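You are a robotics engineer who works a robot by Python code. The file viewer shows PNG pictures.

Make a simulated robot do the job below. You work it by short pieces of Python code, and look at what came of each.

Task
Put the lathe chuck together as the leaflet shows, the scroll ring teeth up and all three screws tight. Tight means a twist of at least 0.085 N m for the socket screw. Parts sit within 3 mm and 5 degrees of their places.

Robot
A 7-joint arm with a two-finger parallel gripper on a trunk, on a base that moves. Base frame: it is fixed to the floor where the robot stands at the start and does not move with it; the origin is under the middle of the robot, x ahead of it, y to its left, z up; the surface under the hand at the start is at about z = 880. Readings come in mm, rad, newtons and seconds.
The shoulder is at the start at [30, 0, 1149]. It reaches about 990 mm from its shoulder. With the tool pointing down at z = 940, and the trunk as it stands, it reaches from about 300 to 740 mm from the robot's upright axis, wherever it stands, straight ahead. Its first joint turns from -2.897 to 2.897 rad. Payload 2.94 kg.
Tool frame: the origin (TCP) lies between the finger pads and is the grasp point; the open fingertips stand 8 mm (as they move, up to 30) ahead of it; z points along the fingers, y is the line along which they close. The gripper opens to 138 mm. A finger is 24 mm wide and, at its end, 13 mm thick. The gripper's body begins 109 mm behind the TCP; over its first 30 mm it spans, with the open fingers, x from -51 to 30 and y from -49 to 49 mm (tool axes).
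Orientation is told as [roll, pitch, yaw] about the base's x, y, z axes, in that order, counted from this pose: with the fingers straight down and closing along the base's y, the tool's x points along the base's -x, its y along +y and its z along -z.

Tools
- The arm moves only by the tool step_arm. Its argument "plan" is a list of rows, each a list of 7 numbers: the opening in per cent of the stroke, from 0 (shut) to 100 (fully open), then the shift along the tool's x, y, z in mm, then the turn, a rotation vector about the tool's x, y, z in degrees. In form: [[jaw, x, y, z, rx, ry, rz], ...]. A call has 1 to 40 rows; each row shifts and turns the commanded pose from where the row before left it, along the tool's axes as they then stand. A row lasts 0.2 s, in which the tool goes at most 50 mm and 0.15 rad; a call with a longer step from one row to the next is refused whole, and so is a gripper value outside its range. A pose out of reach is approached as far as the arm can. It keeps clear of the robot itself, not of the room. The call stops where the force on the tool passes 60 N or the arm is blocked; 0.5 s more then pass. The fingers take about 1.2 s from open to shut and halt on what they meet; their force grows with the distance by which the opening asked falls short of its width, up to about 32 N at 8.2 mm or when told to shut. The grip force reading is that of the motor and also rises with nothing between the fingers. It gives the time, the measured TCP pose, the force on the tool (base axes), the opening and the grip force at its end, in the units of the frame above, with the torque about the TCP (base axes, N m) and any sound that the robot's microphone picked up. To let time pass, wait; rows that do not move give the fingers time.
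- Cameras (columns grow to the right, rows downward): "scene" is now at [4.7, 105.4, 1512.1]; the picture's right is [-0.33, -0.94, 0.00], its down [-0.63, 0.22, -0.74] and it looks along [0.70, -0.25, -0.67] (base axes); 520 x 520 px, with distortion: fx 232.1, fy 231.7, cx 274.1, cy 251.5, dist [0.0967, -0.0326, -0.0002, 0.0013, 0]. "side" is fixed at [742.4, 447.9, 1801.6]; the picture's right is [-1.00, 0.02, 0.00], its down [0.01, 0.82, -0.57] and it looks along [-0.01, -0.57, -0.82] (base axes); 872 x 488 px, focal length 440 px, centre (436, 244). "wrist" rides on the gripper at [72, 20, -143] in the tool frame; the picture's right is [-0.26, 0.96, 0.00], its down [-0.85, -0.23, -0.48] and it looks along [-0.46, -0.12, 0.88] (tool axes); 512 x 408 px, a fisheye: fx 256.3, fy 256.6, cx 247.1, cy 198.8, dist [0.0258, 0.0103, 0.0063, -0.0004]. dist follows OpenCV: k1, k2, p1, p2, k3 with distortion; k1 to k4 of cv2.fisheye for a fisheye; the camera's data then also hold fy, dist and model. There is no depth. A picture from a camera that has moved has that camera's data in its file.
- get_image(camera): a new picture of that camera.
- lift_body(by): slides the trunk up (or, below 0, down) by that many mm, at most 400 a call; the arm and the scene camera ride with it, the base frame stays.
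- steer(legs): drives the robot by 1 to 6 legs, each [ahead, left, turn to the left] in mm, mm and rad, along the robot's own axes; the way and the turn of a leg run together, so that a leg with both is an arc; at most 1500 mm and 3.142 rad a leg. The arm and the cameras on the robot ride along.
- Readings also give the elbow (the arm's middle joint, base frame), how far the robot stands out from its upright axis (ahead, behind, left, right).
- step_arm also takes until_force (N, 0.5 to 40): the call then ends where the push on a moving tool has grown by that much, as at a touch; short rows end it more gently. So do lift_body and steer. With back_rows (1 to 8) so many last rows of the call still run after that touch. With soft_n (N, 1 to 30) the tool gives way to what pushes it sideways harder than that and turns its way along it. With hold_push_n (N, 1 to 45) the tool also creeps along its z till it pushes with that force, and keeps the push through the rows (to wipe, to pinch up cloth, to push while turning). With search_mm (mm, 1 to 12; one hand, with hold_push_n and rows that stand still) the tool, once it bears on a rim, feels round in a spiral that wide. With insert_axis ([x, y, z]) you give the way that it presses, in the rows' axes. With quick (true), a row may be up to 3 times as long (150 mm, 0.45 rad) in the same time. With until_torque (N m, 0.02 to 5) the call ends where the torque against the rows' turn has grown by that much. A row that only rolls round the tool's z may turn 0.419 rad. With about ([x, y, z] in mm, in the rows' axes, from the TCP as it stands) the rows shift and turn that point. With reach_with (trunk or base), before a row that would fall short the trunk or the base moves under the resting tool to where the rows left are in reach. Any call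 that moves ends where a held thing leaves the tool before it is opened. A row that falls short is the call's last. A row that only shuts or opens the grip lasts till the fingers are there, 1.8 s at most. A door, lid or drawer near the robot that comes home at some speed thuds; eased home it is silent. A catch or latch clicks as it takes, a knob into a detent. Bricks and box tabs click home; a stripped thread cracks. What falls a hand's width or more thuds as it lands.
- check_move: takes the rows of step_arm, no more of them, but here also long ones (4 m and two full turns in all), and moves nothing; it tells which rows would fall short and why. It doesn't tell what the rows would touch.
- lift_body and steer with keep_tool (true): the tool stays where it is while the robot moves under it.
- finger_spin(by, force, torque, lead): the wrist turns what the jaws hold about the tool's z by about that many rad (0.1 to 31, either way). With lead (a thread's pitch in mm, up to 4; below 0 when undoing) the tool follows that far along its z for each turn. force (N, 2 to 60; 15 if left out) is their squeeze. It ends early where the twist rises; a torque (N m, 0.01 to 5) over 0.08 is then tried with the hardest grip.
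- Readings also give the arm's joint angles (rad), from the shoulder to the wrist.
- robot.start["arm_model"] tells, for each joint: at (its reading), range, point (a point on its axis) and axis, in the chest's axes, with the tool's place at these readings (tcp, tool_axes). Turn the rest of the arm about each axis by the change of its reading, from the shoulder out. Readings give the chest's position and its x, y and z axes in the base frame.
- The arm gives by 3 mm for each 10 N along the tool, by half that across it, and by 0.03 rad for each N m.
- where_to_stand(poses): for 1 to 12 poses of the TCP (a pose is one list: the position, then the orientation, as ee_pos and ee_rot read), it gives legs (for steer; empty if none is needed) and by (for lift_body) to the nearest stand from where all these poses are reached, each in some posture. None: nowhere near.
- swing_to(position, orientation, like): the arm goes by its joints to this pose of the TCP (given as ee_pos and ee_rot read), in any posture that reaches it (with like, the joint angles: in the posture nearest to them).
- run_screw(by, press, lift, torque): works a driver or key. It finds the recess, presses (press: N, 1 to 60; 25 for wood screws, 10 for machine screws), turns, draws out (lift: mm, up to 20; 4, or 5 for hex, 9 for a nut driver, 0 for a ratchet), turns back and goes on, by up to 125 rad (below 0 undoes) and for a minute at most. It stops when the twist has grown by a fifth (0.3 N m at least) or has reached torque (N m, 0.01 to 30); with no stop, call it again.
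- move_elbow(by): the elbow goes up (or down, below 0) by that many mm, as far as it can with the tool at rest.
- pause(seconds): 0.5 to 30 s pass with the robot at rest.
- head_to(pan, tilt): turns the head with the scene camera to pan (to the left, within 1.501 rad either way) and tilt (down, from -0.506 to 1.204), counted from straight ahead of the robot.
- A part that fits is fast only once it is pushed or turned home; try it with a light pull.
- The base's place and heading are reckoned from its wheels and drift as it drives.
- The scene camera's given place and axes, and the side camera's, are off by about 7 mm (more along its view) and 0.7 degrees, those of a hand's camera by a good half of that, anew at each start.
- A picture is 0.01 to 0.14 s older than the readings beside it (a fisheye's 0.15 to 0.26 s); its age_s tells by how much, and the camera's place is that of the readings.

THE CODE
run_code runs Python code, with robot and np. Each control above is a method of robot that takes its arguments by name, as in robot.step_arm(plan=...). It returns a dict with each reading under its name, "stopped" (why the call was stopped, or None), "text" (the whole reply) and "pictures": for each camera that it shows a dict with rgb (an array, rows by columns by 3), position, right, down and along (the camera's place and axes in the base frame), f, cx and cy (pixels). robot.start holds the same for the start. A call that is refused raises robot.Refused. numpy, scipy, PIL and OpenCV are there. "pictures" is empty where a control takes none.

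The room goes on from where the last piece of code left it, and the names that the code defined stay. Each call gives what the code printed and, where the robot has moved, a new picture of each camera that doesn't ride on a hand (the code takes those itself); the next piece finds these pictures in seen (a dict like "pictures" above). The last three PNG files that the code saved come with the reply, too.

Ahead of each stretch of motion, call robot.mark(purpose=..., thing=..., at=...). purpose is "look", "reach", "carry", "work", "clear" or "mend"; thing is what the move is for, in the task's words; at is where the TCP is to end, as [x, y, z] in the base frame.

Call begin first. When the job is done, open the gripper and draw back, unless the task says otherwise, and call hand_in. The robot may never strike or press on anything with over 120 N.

Request:
begin()

```text
The code runs in /workdir/runs/start0.
time_s: 0.0
ee_pos: [318.5, -293.4, 1208.3]
ee_rot: [-0.001, 0.0, 0.0]
wrist_force: [0.8, 0.0, -0.1]
wrist_torque: [-0.02, -0.03, 0.0]
width: 138.0
grasp_force: 0.1
joint angles: [0.918, 0.073, 0.134, 1.67, -0.01, 1.398, -0.782]
elbow: [71.6, -44.1, 1506.6]
trunk travel left (down, up): [-369.0, 84.0]
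robot x, y, heading: [-3.3, -1.4, 0.005]
stands out: [369.0, 283.0, 283.0, 385.0]
chest position: [-0.1, 0.3, 1147.7]
chest axes: [[1.0, 0.0, 0.0], [0.0, 1.0, 0.0], [0.0, 0.0, 1.0]]
head pan, tilt: [-0.337, 0.733]
at 0 s; pictures: scene, side
```

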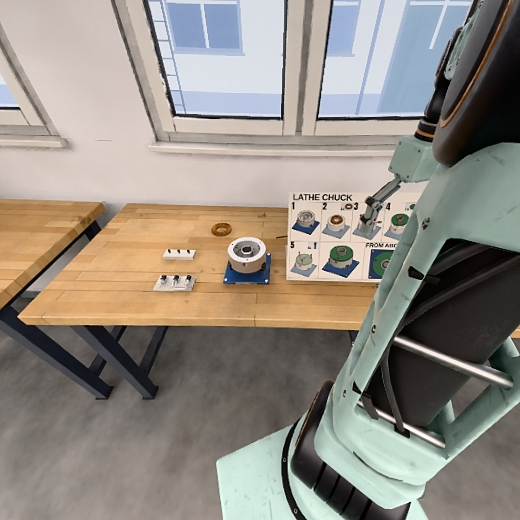

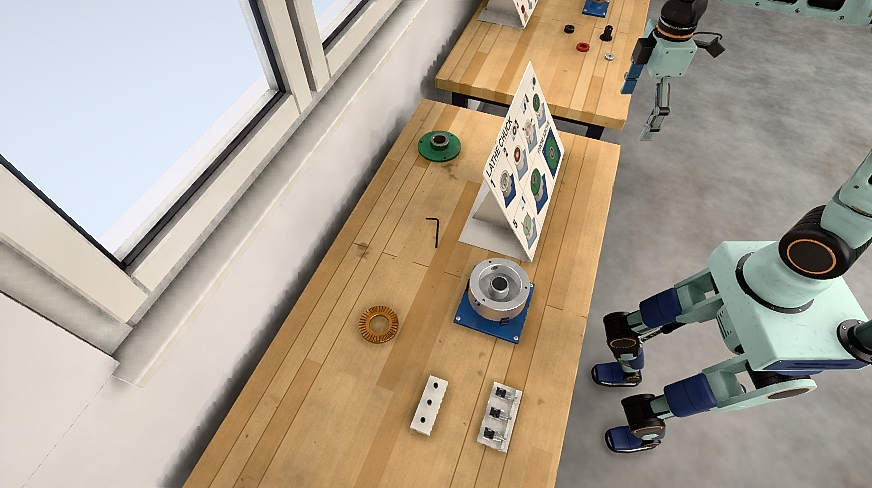

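```python
from PIL import Image
import cv2, os
print(robot.start.keys())
print(robot.start['arm_model'])
for k,v in robot.start['pictures'].items():
    print(k, {a:b for a,b in v.items() if a!='rgb'}, v['rgb'].shape)
def crop(p, box, s, name):
    im = Image.fromarray(p['rgb'] if isinstance(p,dict) else p).crop(box)
    im = im.resize((int(im.width*s), int(im.height*s)), Image.LANCZOS); im.save(name)
sc = robot.get_image(camera='scene')
print(sc.keys()); print(sc['text'])
sc=sc['pictures']['scene']
crop(sc,(270,180,430,300),7,'a.png')
sd = robot.get_image(camera='side')['pictures']['side']
crop(sd,(330,220,570,470),4.5,'b.png')
w = robot.get_image(camera='wrist')['pictures']['wrist']
print({a:b for a,b in w.items() if a!='rgb'})
crop(w,(0,0,512,408),2,'c.png')
```

```text
dict_keys(['stopped', 'text', 'time_s', 'ee_pos', 'ee_rot', 'wrist_force', 'wrist_torque', 'width', 'grasp_force', 'joint angles', 'elbow', 'trunk travel left (down, up)', 'robot x, y, heading', 'stands out', 'chest position', 'chest axes', 'head pan, tilt', 'pictures', 'arm_model'])
{'at': [0.91874, 0.07278, 0.13491, 1.67063, -0.00995, 1.39888, -0.78243], 'range': [[-2.86234, 2.86234], [-1.46608, 2.05949], [-2.56563, 2.56563], [0.03491, 2.56563], [-2.86234, 2.86234], [-2.00713, 2.00713], [-3.00197, 3.00197]], 'point': [[30.0, 0.0, -140.0], [30.0, 0.0, 0.0], [34.8, -6.3, 107.7], [70.1, -44.9, 356.6], [152.2, -127.1, 371.1], [318.5, -292.4, 330.4], [318.5, -292.4, 260.4]], 'axis': [[0.0, 0.0, -1.0], [0.7948, 0.6068, 0.0], [0.0442, -0.0578, 0.9973], [0.7063, 0.7079, 0.0098], [0.6987, -0.6947, -0.1711], [0.7051, 0.7091, 0.0], [0.0, 0.0, -1.0]], 'slides': [False, False, False, False, False, False, False], 'tcp': [318.5, -292.4, 58.4], 'tool_axes': [[-1.0, 0.0001, 0.0], [0.0001, 1.0, 0.0], [0.0, 0.0, -1.0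]]}
scene {'position': array([   4.7,  105.4, 1512.1]), 'right': array([-0.3301, -0.9439,  0.    ]), 'down': array([-0.6312,  0.2207, -0.7436]), 'along': array([ 0.7019, -0.2454, -0.6687]), 'f': 232.1, 'cx': 274.1, 'cy': 251.5, 'fy': 231.7, 'dist': array([ 0.0967, -0.0326, -0.0002,  0.0013,  0.    ]), 'model': 'radial', 'age_s': 0.043} (520, 520, 3)
wrist {'position': array([ 244.4, -272.2, 1349.7]), 'right': array([0.2625, 0.9649, 0.0013]), 'down': array([ 0.848 , -0.2313,  0.4767]), 'along': array([ 0.4603, -0.1241, -0.8791]), 'f': 256.3, 'cx': 247.1, 'cy': 198.8, 'fy': 256.6, 'dist': array([ 0.0258,  0.0103,  0.0063, -0.0004]), 'model': 'fisheye', 'age_s': 0.236} (408, 512, 3)
side {'position': array([ 742.4,  447.9, 1801.6]), 'right': array([-0.9999,  0.0165,  0.    ]), 'down': array([ 0.0135,  0.8194, -0.573 ]), 'along': array([-0.0095, -0.5729, -0.8195]), 'f': 440.3, 'cx': 436.0, 'cy': 244.0, 'age_s': 0.047} (488, 872, 3)
dict_keys(['stopped', 'text', 'taken', 'pictures'])
taken
{'position': array([ 244.4, -272.2, 1349.7]), 'right': array([0.2625, 0.9649, 0.0013]), 'down': array([ 0.848 , -0.2313,  0.4767]), 'along': array([ 0.4603, -0.1241, -0.8791]), 'f': 256.3, 'cx': 247.1, 'cy': 198.8, 'fy': 256.6, 'dist': array([ 0.0258,  0.0103,  0.0063, -0.0004]), 'model': 'fisheye', 'age_s': 0.236}
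at 0 s; pictures: a.png, b.png, c.png
```

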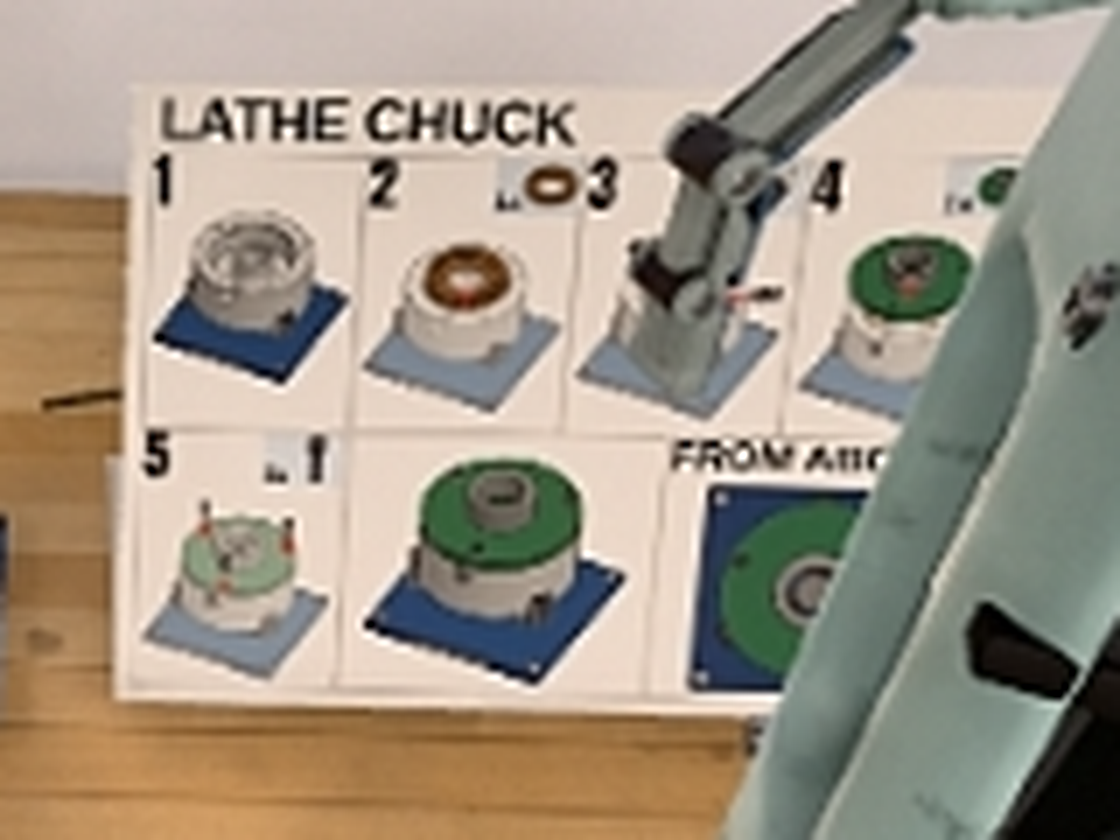

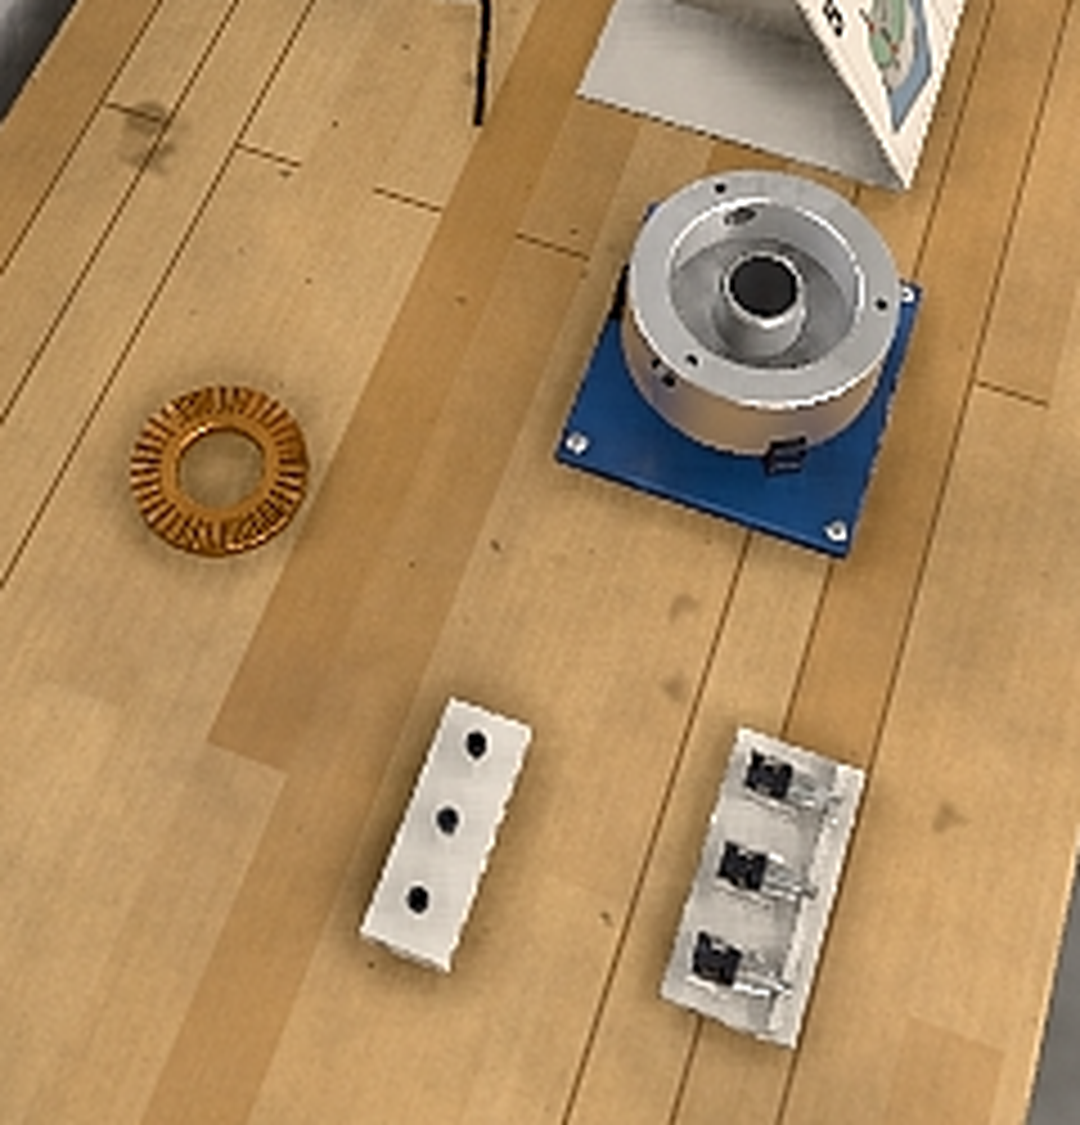

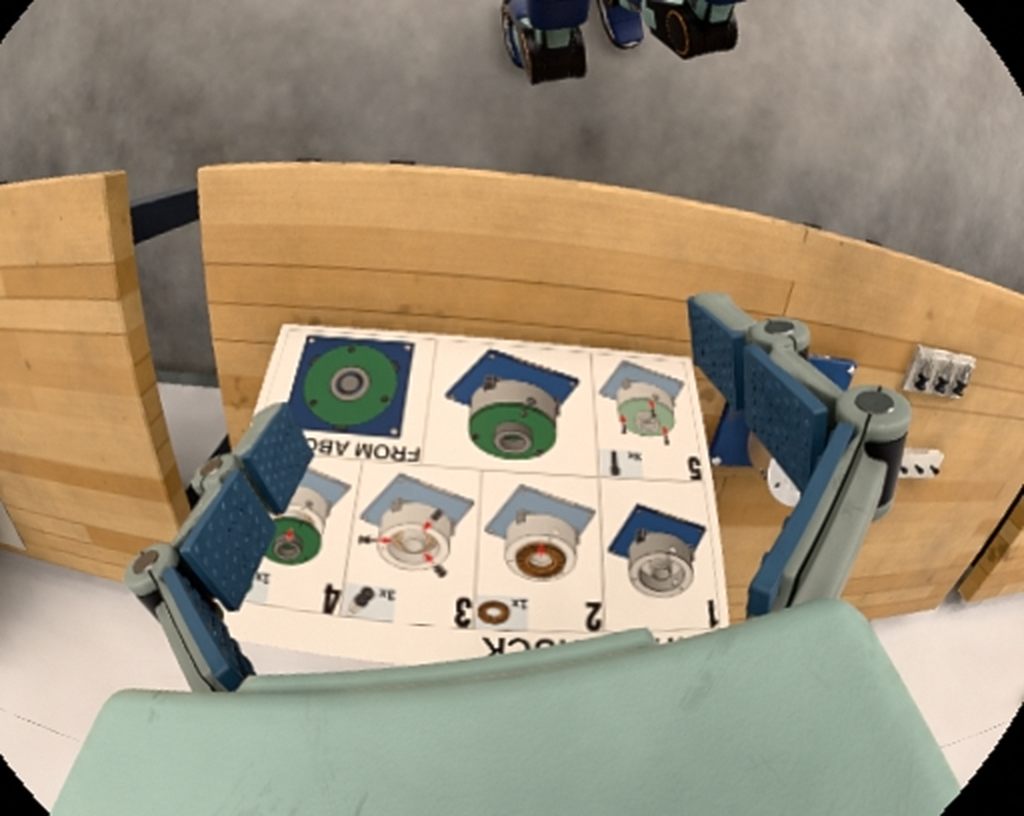

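```python
def shot(cam,n=1):
    ps=[robot.get_image(camera=cam)['pictures'][cam] for _ in range(n)]
    p=dict(ps[-1]); p['rgb']=np.mean([q['rgb'].astype(float) for q in ps],0).round().astype(np.uint8); return p
w0=shot('wrist',6); sd0=shot('side',6); sc0=shot('scene',6)
im=Image.fromarray(w0['rgb']).crop((120,150,370,335)).rotate(180); im.resize((im.width*6,im.height*6),Image.BICUBIC).save('a.png')
im=Image.fromarray(w0['rgb']).crop((165,225,305,320)).rotate(180); im.resize((im.width*10,im.height*10),Image.BICUBIC).save('b.png')
crop(sd0,(400,50,600,270),5,'c.png')
```

```text
at 0 s; pictures: a.png, b.png, c.png
```

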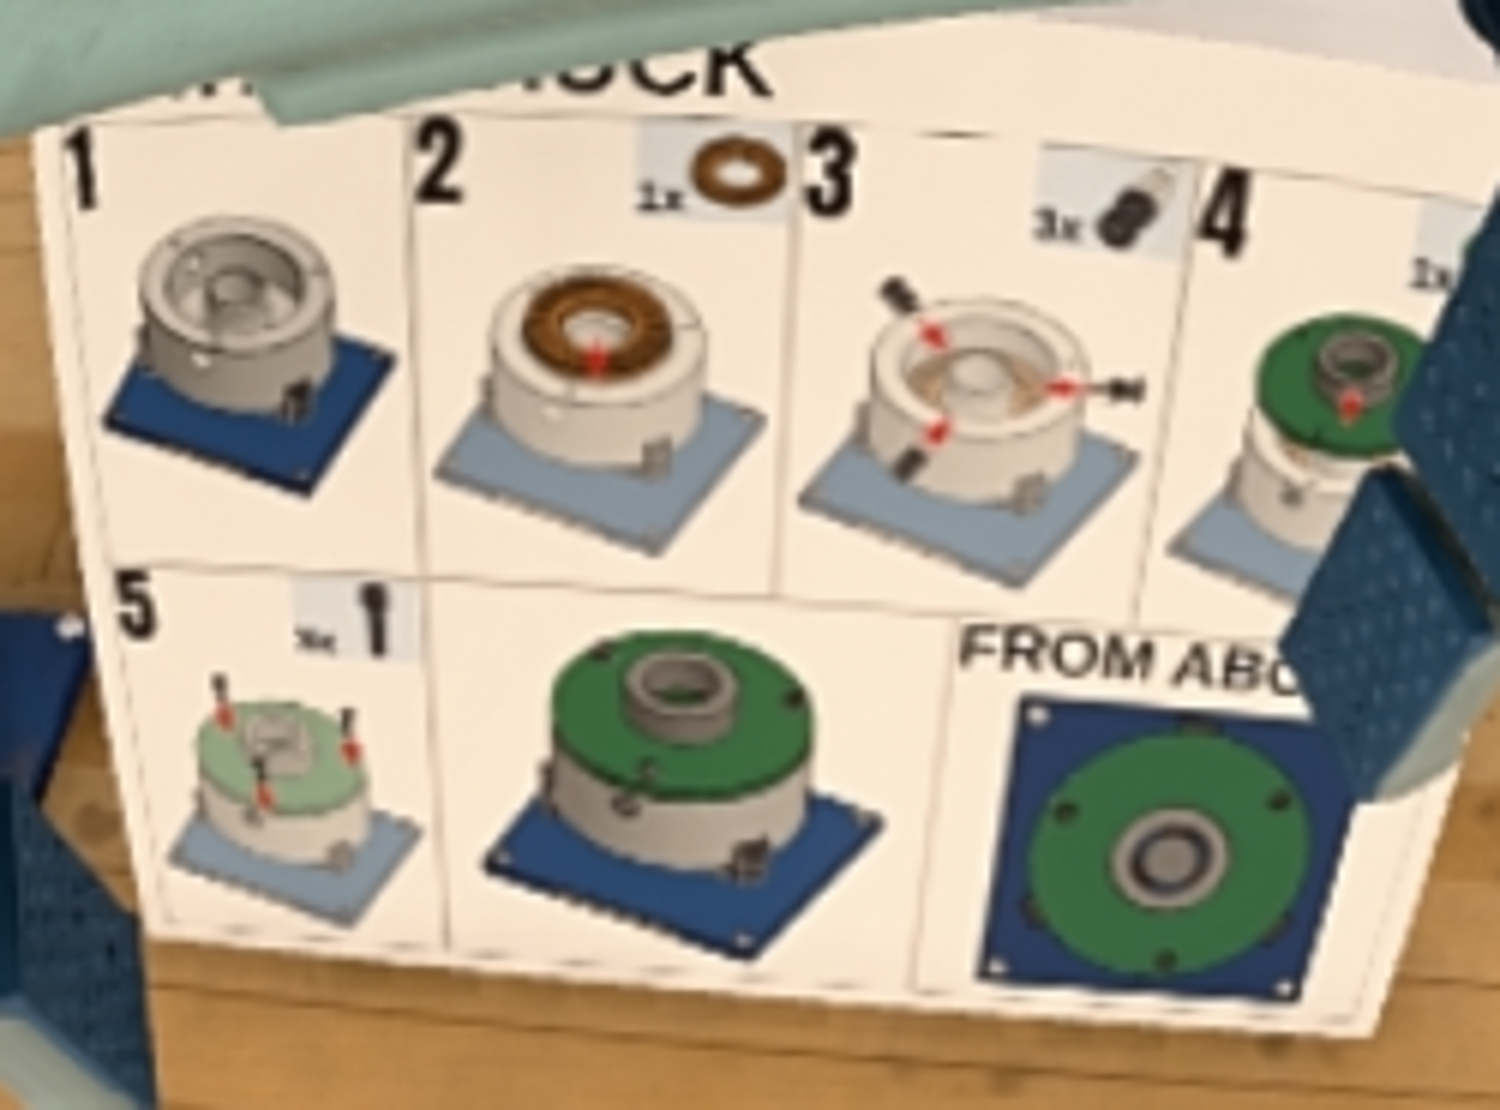

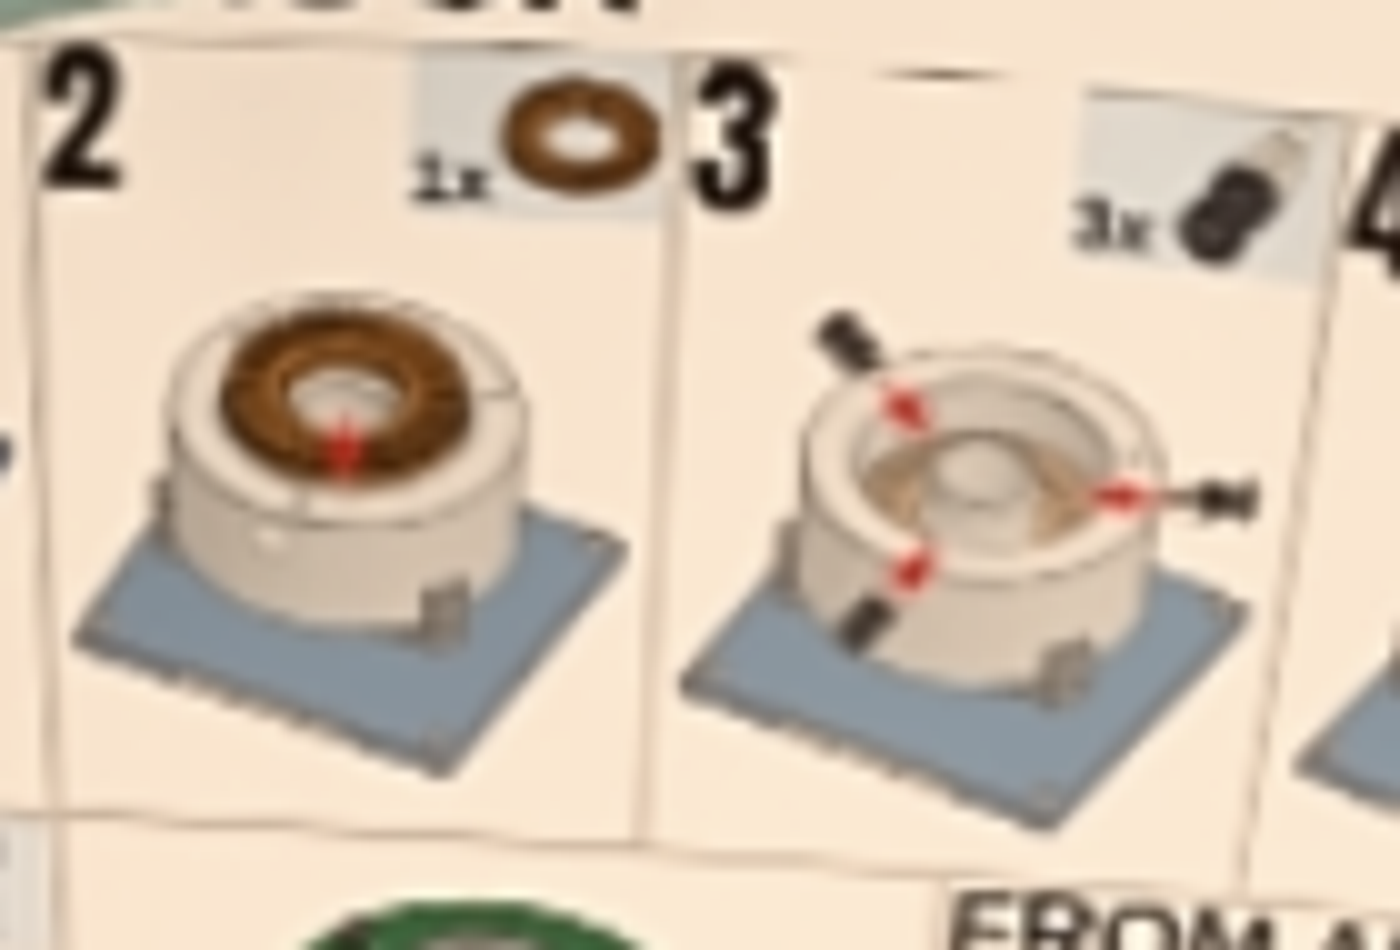

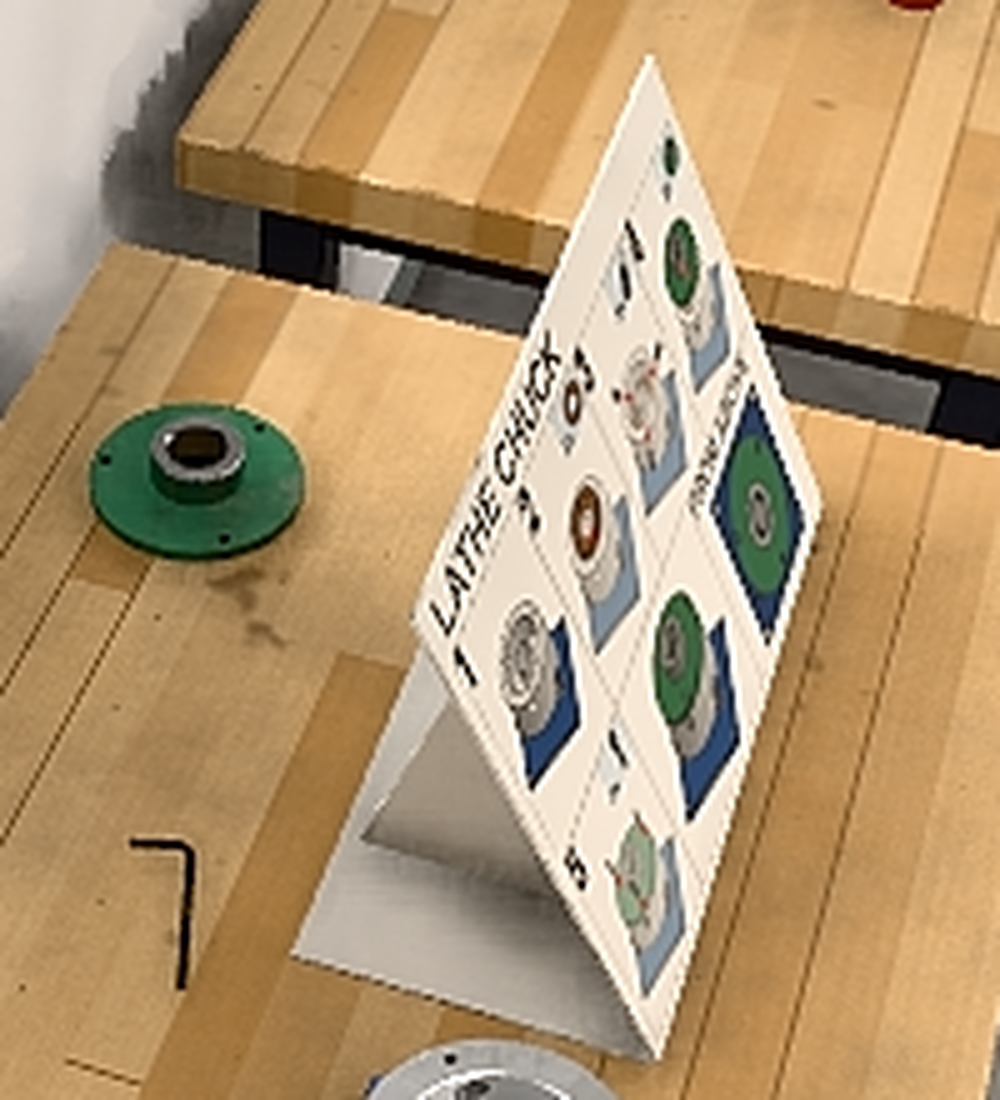

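```python
from scipy.spatial.transform import Rotation as Rot
from scipy.optimize import least_squares
np.set_printoptions(precision=3,suppress=True)
def Kof(p): return np.array([[p['f'],0,p['cx']],[0,p.get('fy',p['f']),p['cy']],[0,0,1.]])
def Rof(p):
    R=np.array([p['right'],p['down'],p['along']]).T
    u,s,vt=np.linalg.svd(R); return u@vt
def ray(p,uv):
    uv=np.array(uv,float).reshape(-1,1,2); K=Kof(p)
    if p.get('model')=='fisheye': n=cv2.fisheye.undistortPoints(uv,K,np.array(p['dist']).reshape(4,1))
    elif 'dist' in p: n=cv2.undistortPoints(uv,K,np.array(p['dist']))
    else: n=cv2.undistortPoints(uv,K,None)
    n=n.reshape(-1,2); d=np.c_[n,np.ones(len(n))]@Rof(p).T
    return d/np.linalg.norm(d,axis=1,keepdims=True)
def proj(p,X):
    X=np.array(X,float).reshape(-1,3); c=(X-p['position'])@Rof(p); K=Kof(p)
    if p.get('model')=='fisheye':
        r=np.hypot(c[:,0],c[:,1]); th=np.arctan2(r,c[:,2]); k=p['dist']
        td=th*(1+k[0]*th**2+k[1]*th**4+k[2]*th**6+k[3]*th**8); s=td/np.maximum(r,1e-9)
        return np.c_[K[0,0]*c[:,0]*s+K[0,2],K[1,1]*c[:,1]*s+K[1,2]]
    return cv2.projectPoints(c,np.zeros(3),np.zeros(3),K,np.array(p['dist']) if 'dist' in p else None)[0].reshape(-1,2)
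def onz(p,uv,z):
    d=ray(p,uv); o=np.array(p['position']); return (o+d*((z-o[2])/d[:,2])[:,None]).squeeze()
def tri(*obs):
    A=np.zeros((3,3)); b=np.zeros(3); L=[]
    for p,uv in obs:
        d=ray(p,uv)[0]; M=np.eye(3)-np.outer(d,d); A+=M; b+=M@p['position']; L.append((M,p['position']))
    X=np.linalg.solve(A,b); return X,[round(float(np.linalg.norm(M@(X-o))),2) for M,o in L]
from PIL import ImageDraw
def gcrop(p,box,s,name,step=10,pts=None,lines=None,gamma=1.0):
    a=p['rgb'] if isinstance(p,dict) else p
    if gamma!=1: a=(255*(a/255.)**gamma).astype(np.uint8)
    im=Image.fromarray(a).crop(box); im=im.resize((int(im.width*s),int(im.height*s)),Image.BICUBIC); d=ImageDraw.Draw(im)
    f=lambda u,v:((u-box[0]+.5)*s,(v-box[1]+.5)*s)
    if step:
        for u in range((box[0]//step+1)*step,box[2],step):
            x=f(u,0)[0]; d.line([(x,0),(x,8)],fill=(255,0,0)); d.text((x+2,8),str(u),fill=(255,0,0))
            for v in range((box[1]//step+1)*step,box[3],step):
                y=f(0,v)[1]; d.ellipse([x-1,y-1,x+1,y+1],fill=(255,0,0))
        for v in range((box[1]//step+1)*step,box[3],step):
            y=f(0,v)[1]; d.line([(0,y),(8,y)],fill=(255,0,0)); d.text((10,y-5),str(v),fill=(255,0,0))
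    if pts is not None:
        for u,v in pts:
            x,y=f(u,v); d.ellipse([x-1.5,y-1.5,x+1.5,y+1.5],fill=(0,255,0))
    for l in (lines or []):
        d.line([f(u,v) for u,v in l],fill=(255,0,255))
    if name: im.save(name)
    return im
gcrop(sc0,(145,210,290,300),10,'a.png')
gcrop(sd0,(440,245,550,355),10,'b.png')
gcrop(sd0,(400,365,530,460),10,'c.png')
```

```text
at 0 s; pictures: a.png, b.png, c.png
```

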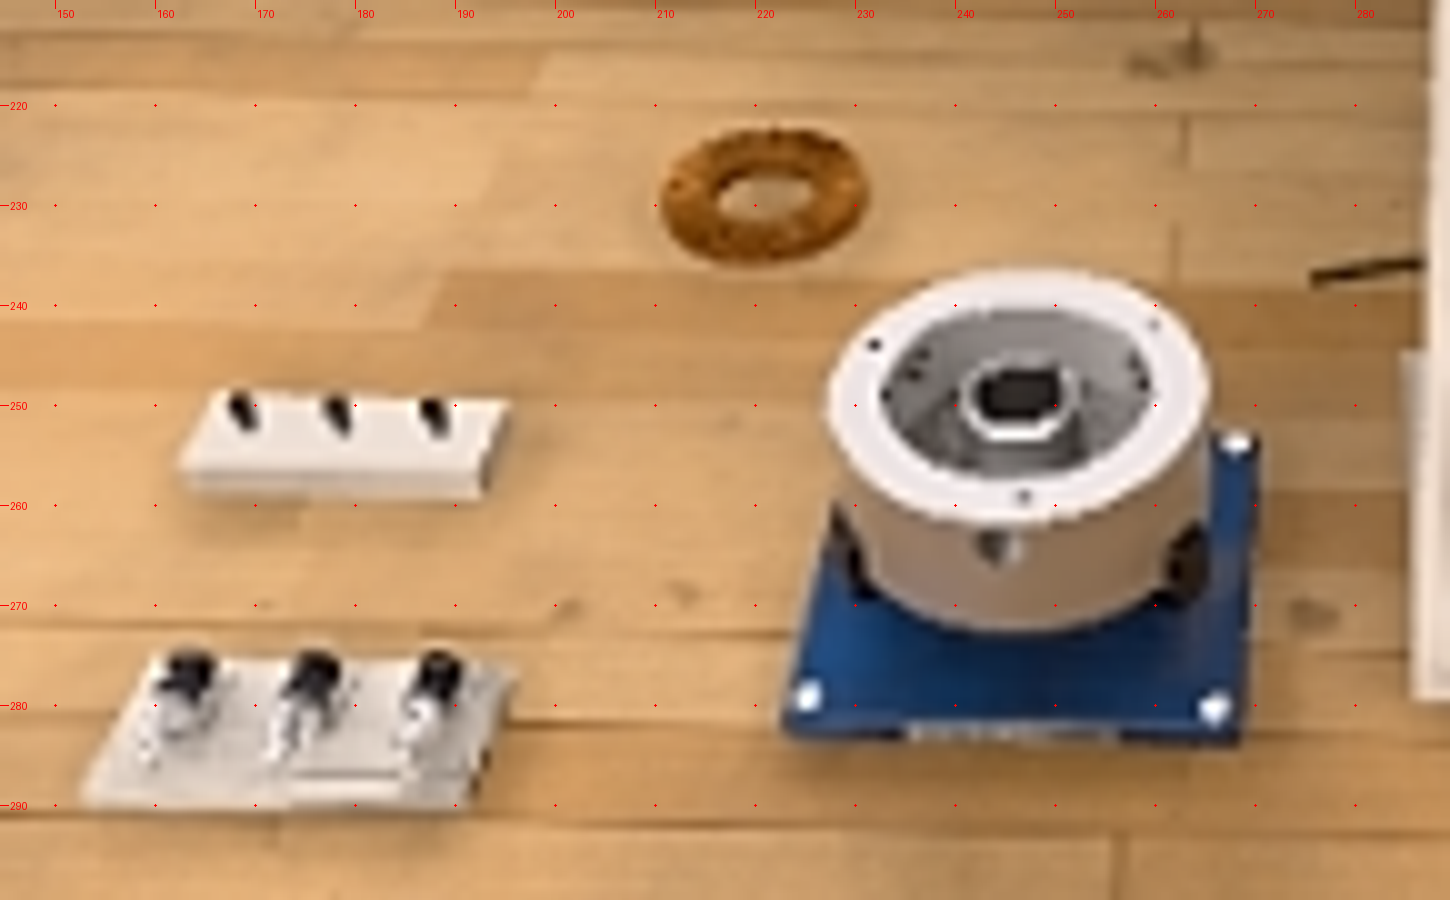

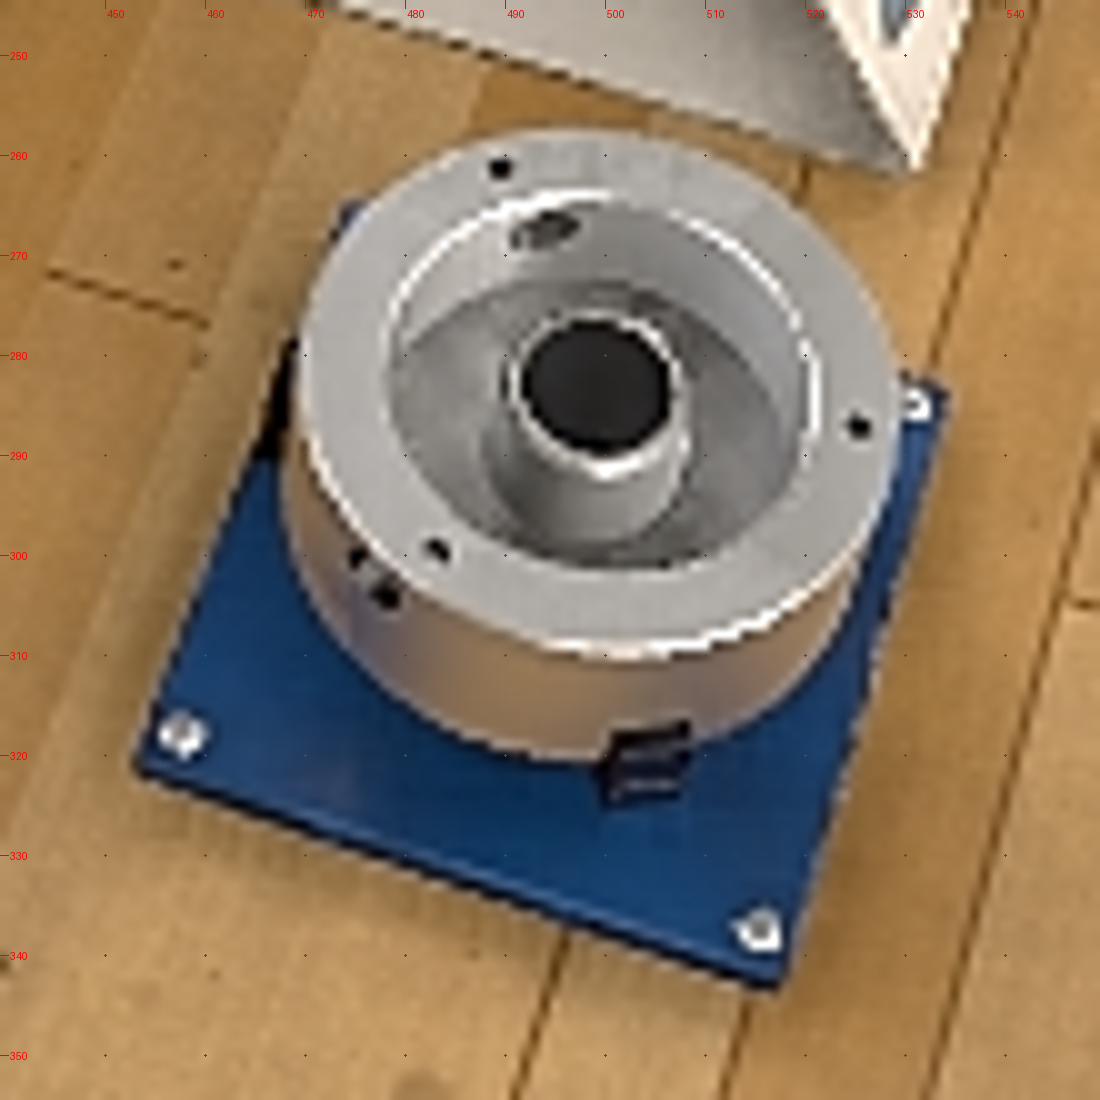

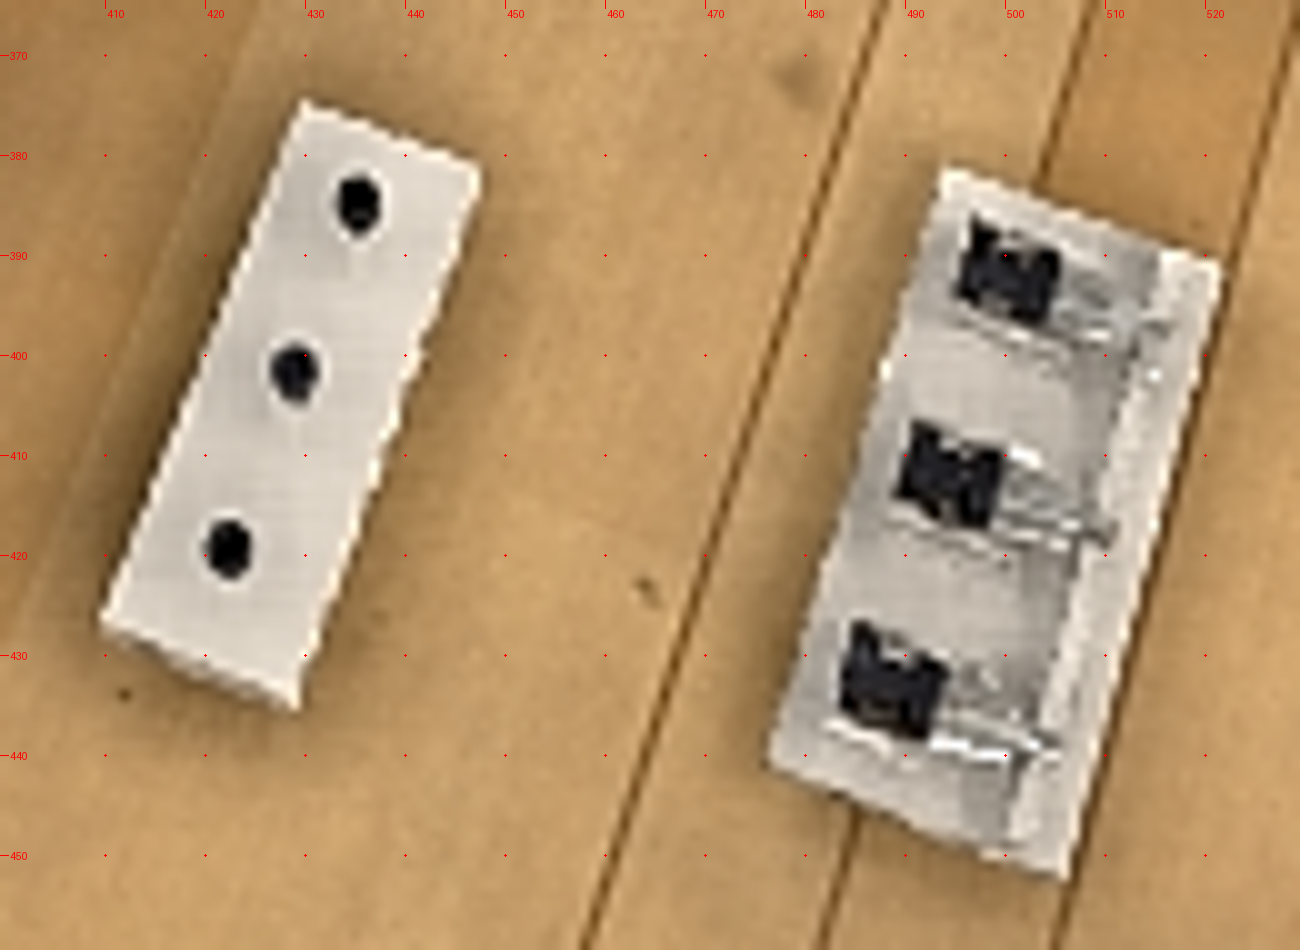

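```python
pairs={'holeA(near)':((246.9,259.0),(525.4,287.1)),'holeB(left)':((231.9,243.9),(483.2,299.4)),'holeC(right)':((259.9,241.9),(489.5,261.3)),
'boltNL':((225.3,279.1),(515.5,337.4)),'boltNR':((265.9,280.1),(530.8,284.9)),'hub':((246.3,248.9),(499.2,282.9)),
's1':((187.6,250.4),(435.3,384.6)),'s2':((178.1,250.3),(428.9,401.7)),'s3':((168.4,250.0),(422.4,419.3)),
'p1':((188.3,277),(500.3,391.6)),'p2':((175.8,277),(494.5,412.1)),'p3':((163.3,277),(488.5,432.8)),
'trayNL':((152.5,289),(506.3,452)),'trayFR':((196,276.5),(493.8,381)),'blockNL':((162.3,256),(429.3,435.3)),'blockFR':((195.7,249.6),(429.8,374.3)),
'ring':((221,228.6),(378.7,324.2)),'keytip':((275.6,237.2),(436.2,247.4)),'leafNL':((286.2,279.5),(531,261.5)),'leafTL':((288.3,192),(482.3,174))}
P0={}
for k,(a,b) in pairs.items():
    X,e=tri((sc0,a),(sd0,b)); P0[k]=X; print(k,X,e)
zt=P0['keytip'][2]
for k,uv,z in [('cover',(439,146),zt+5),('coverL',(417.5,146),zt+5),('coverR',(460.5,146),zt+5),('keycorner',(437.6,219),zt),('keyshort',(425.8,218),zt),('ringL',(358.7,324),zt+5),('ringR',(398.5,324),zt+5),('leafNR',(564,151),zt),('leafFL',(458,240.5),zt),('leafTR',(529.5,60.5),P0['leafTL'][2]),('tableNR',(620,145),zt),('tableN',(556,487),zt),('tableFR',(421,98),zt),('tableF',(183,487),zt)]:
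    print(k,onz(sd0,uv,z))
print(onz(sd0,[(469.2,282),(529.7,285),(478,282),(521.5,284)],P0['hub'][2]))
gcrop(sd0,(350,295,410,355),14,'a.png')
gcrop(sd0,(405,120,475,255),8,'b.png')
```

```text
holeA(near) [546.869   3.99  994.799] [6.32, 6.32]
holeB(left) [637.02   33.248 996.112] [7.51, 7.51]
holeC(right) [616.585 -60.667 994.894] [6.51, 6.51]
boltNL [563.134  80.92  910.242] [7.99, 7.99]
boltNR [512.909 -48.177 909.613] [7.26, 7.26]
hub [599.939  -7.766 991.699] [7.16, 7.16]
s1 [736.112 186.234 928.649] [9.52, 9.52]
s2 [748.788 218.911 928.078] [9.71, 9.71]
s3 [761.042 251.609 928.959] [10.03, 10.03]
p1 [607.83  196.673 916.833] [7.73, 7.73]
p2 [622.615 235.551 916.063] [7.97, 7.97]
p3 [636.95  273.531 915.941] [8.74, 8.74]
trayNL [604.557 306.861 905.732] [10.31, 10.31]
trayFR [616.446 172.65  902.906] [9.36, 9.36]
blockNL [748.548 276.717 916.204] [9.26, 9.26]
blockFR [747.353 159.982 914.914] [8.52, 8.52]
ring [858.674  45.617 910.737] [7.8, 7.8]
keytip [ 730.521 -160.313  905.06 ] [6.94, 6.94]
leafNL [ 500.999 -118.621  899.268] [7.4, 7.4]
leafTL [ 638.914 -168.03  1155.142] [4.77, 4.77]
cover [ 717.538 -525.071  910.06 ]
coverL [ 780.44  -526.108  910.06 ]
coverR [ 654.636 -524.035  910.06 ]
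keycorner [ 726.59 -257.71  905.06]
keyshort [ 757.105 -261.506  905.06 ]
ringL [905.055  35.799 910.06 ]
ringR [817.818  37.238 910.06 ]
leafNR [ 353.492 -503.466  905.06 ]
leafFL [ 676.898 -188.627  905.06 ]
leafTR [ 489.223 -566.146 1155.142]
tableNR [ 183.786 -525.996  905.06 ]
tableN [525.701 356.178 905.06 ]
tableFR [ 771.032 -755.795  905.06 ]
tableF [1194.307  345.144  905.06 ]
[[664.388 -19.004 991.699]
 [537.35   -9.633 991.699]
 [645.763 -18.697 991.699]
 [554.318 -12.331 991.699]]
at 0 s; pictures: a.png, b.png
```

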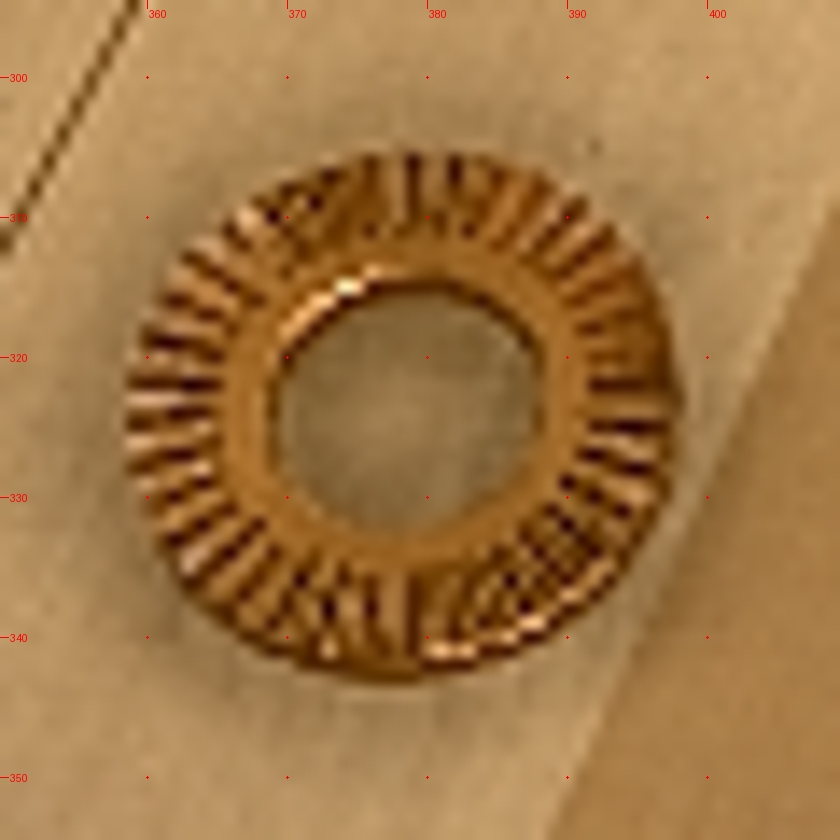

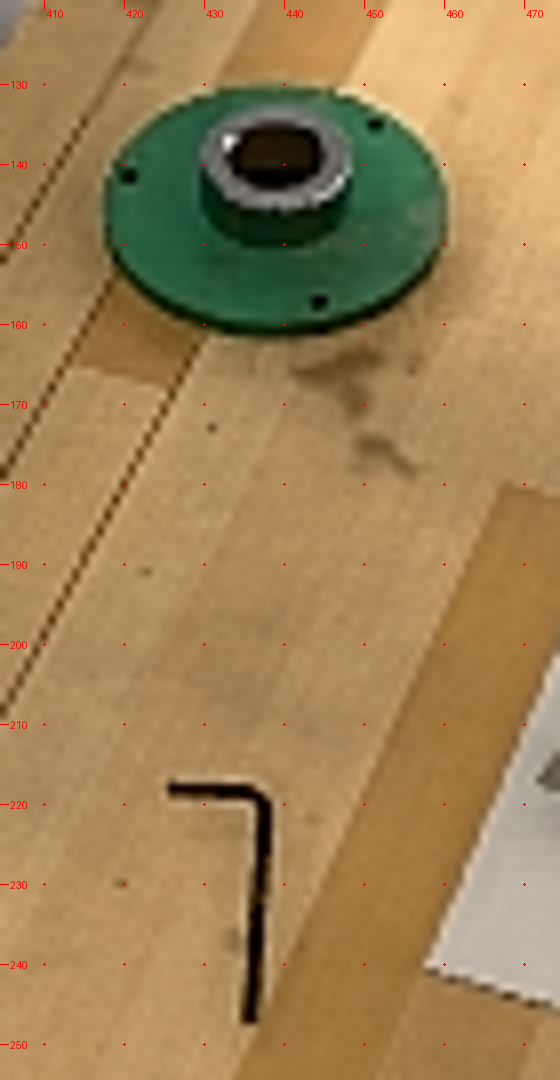

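```python
gcrop(sd0,(570,180,872,488),4,'a.png',step=20)
gcrop(sc0,(180,340,460,520),4,'b.png',step=20)
print(onz(sd0,[(721,241),(778,358)],1005), onz(sc0,[(217,458),(292,424)],1005))
poses=[[859,46,905,0,0,-0.37],[717,-525,915,0,0,-0.37],[637,273,910,0,0,-0.37],[761,251,920,0,0,-0.37],[600,-8,1000,0,0,-0.37],[490,30,975,0,0,-0.37]]
for ps in [poses,poses[:1],poses[1:2],[poses[0]]+poses[2:]]:
    r=robot.where_to_stand(poses=ps); print(r['text'])
```

```text
[[ 100.951 -106.694 1005.   ]
 [  98.283  161.522 1005.   ]] [[ 100.66   168.872 1005.   ]
 [ 100.277   39.123 1005.   ]]
legs: [[375.0, -150.0, 0.0]]
by: -200.0
legs: [[300.0, 150.0, 0.0], [0.0, 0.0, -0.262]]
by: 0.0
legs: [[375.0, -150.0, 0.0]]
by: -200.0
legs: [[300.0, 0.0, 0.0]]
by: -200.0
at 0 s; pictures: scene, side, a.png, b.png
```

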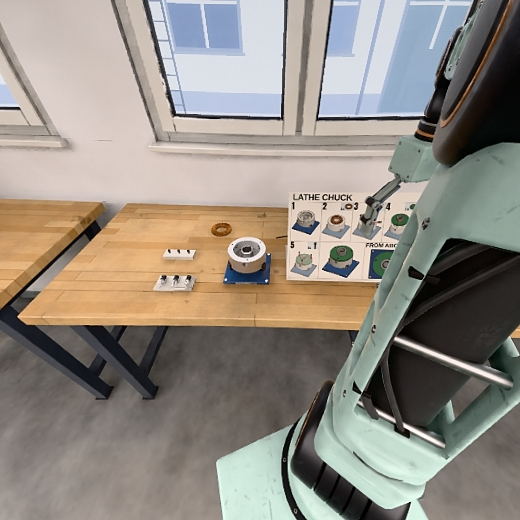

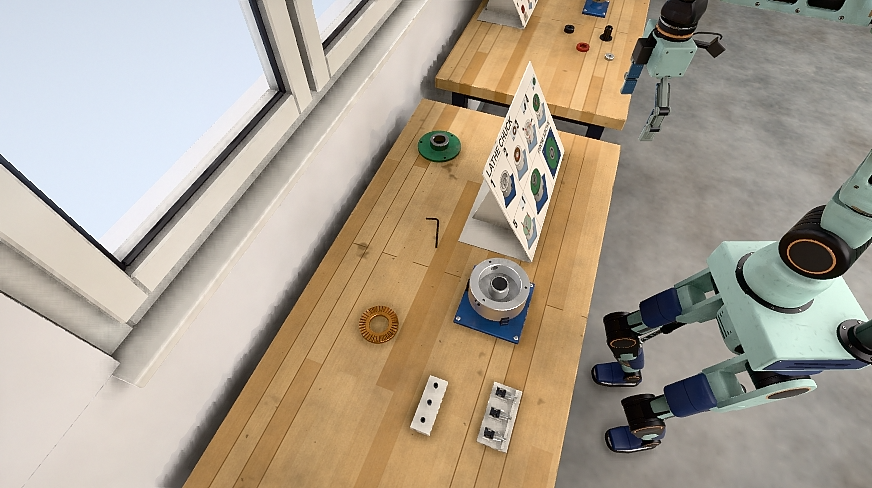

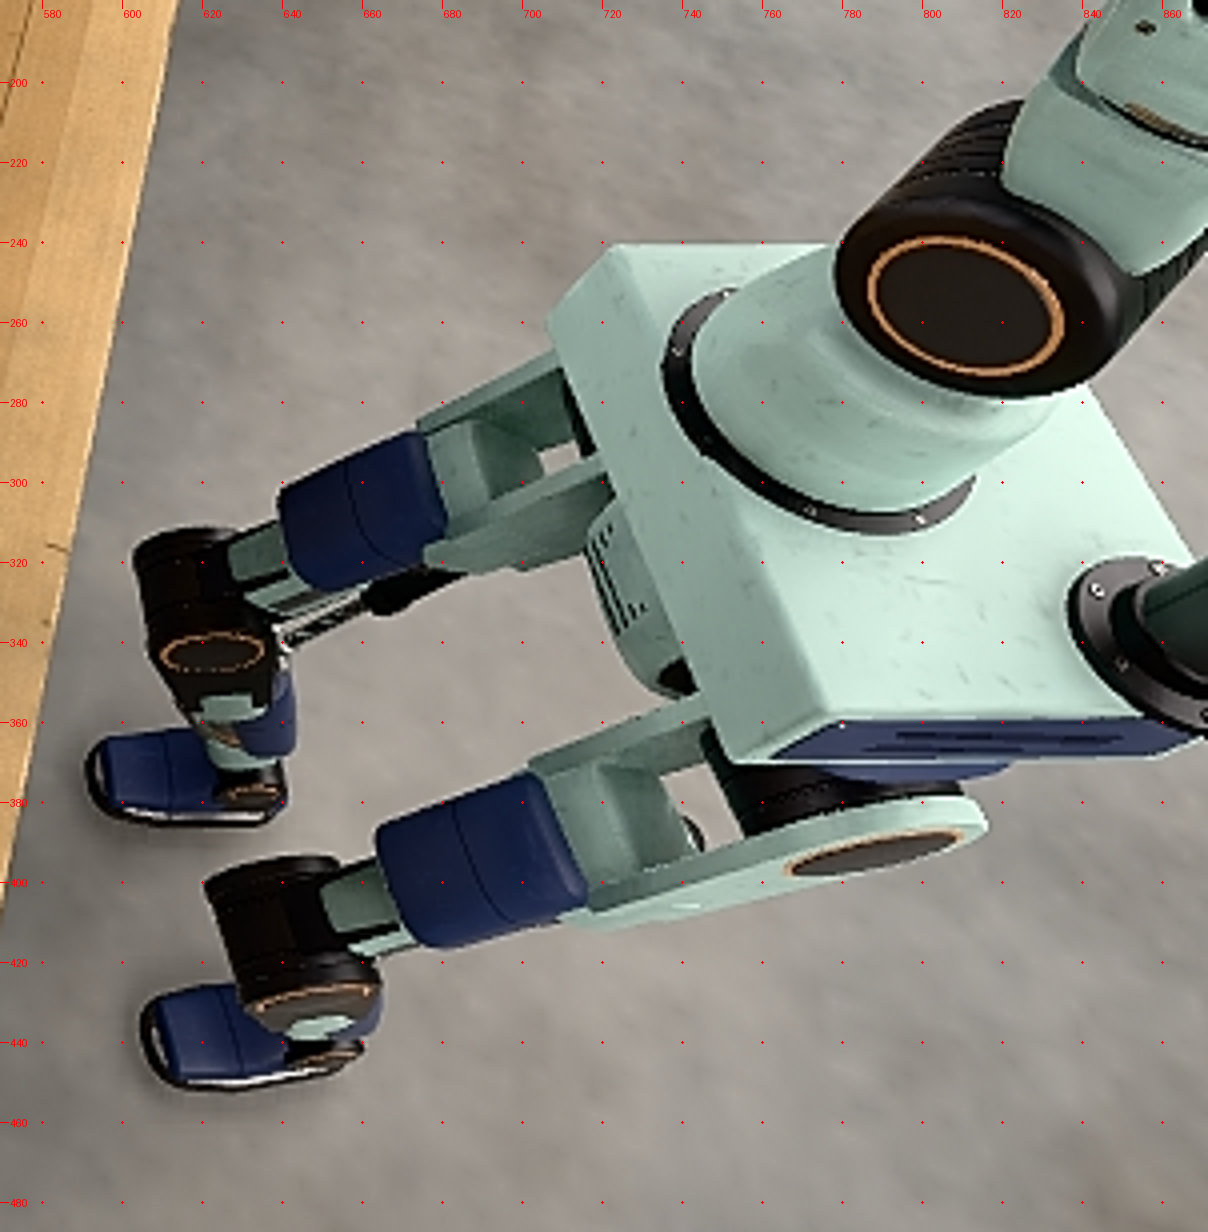

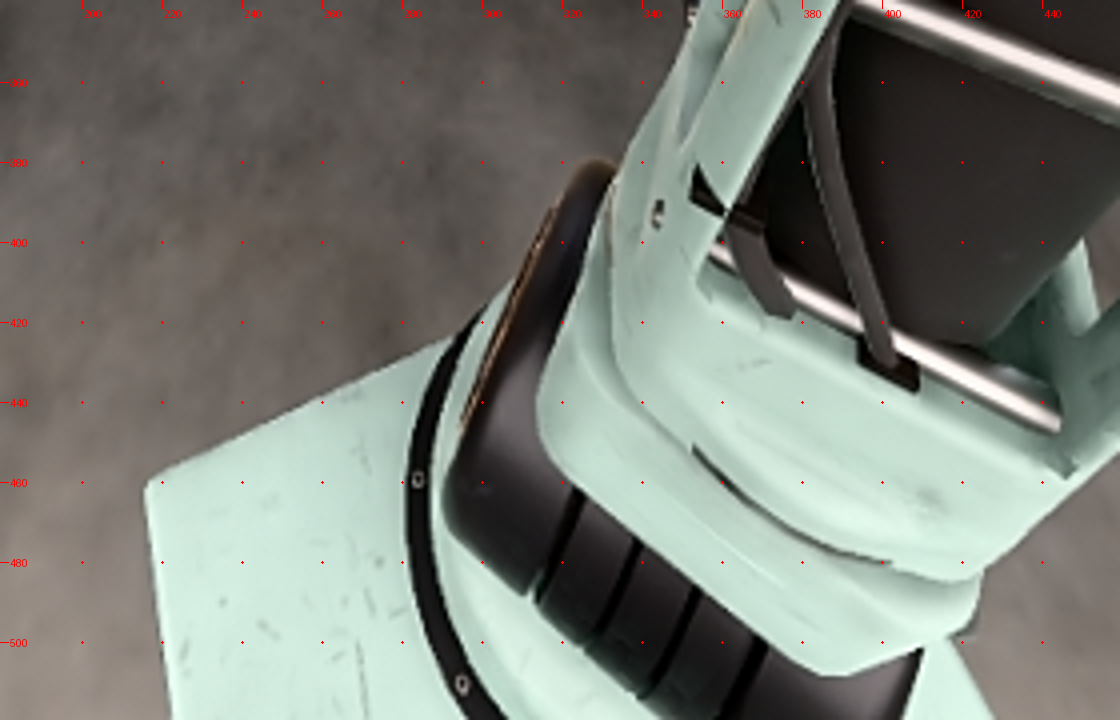

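```python
gcrop(w0,(335,100,500,260),8,'a.png')
gcrop(w0,(80,70,200,190),8,'b.png')
gcrop(sd0,(520,50,690,170),8,'c.png')
```

```text
at 0 s; pictures: a.png, b.png, c.png
```

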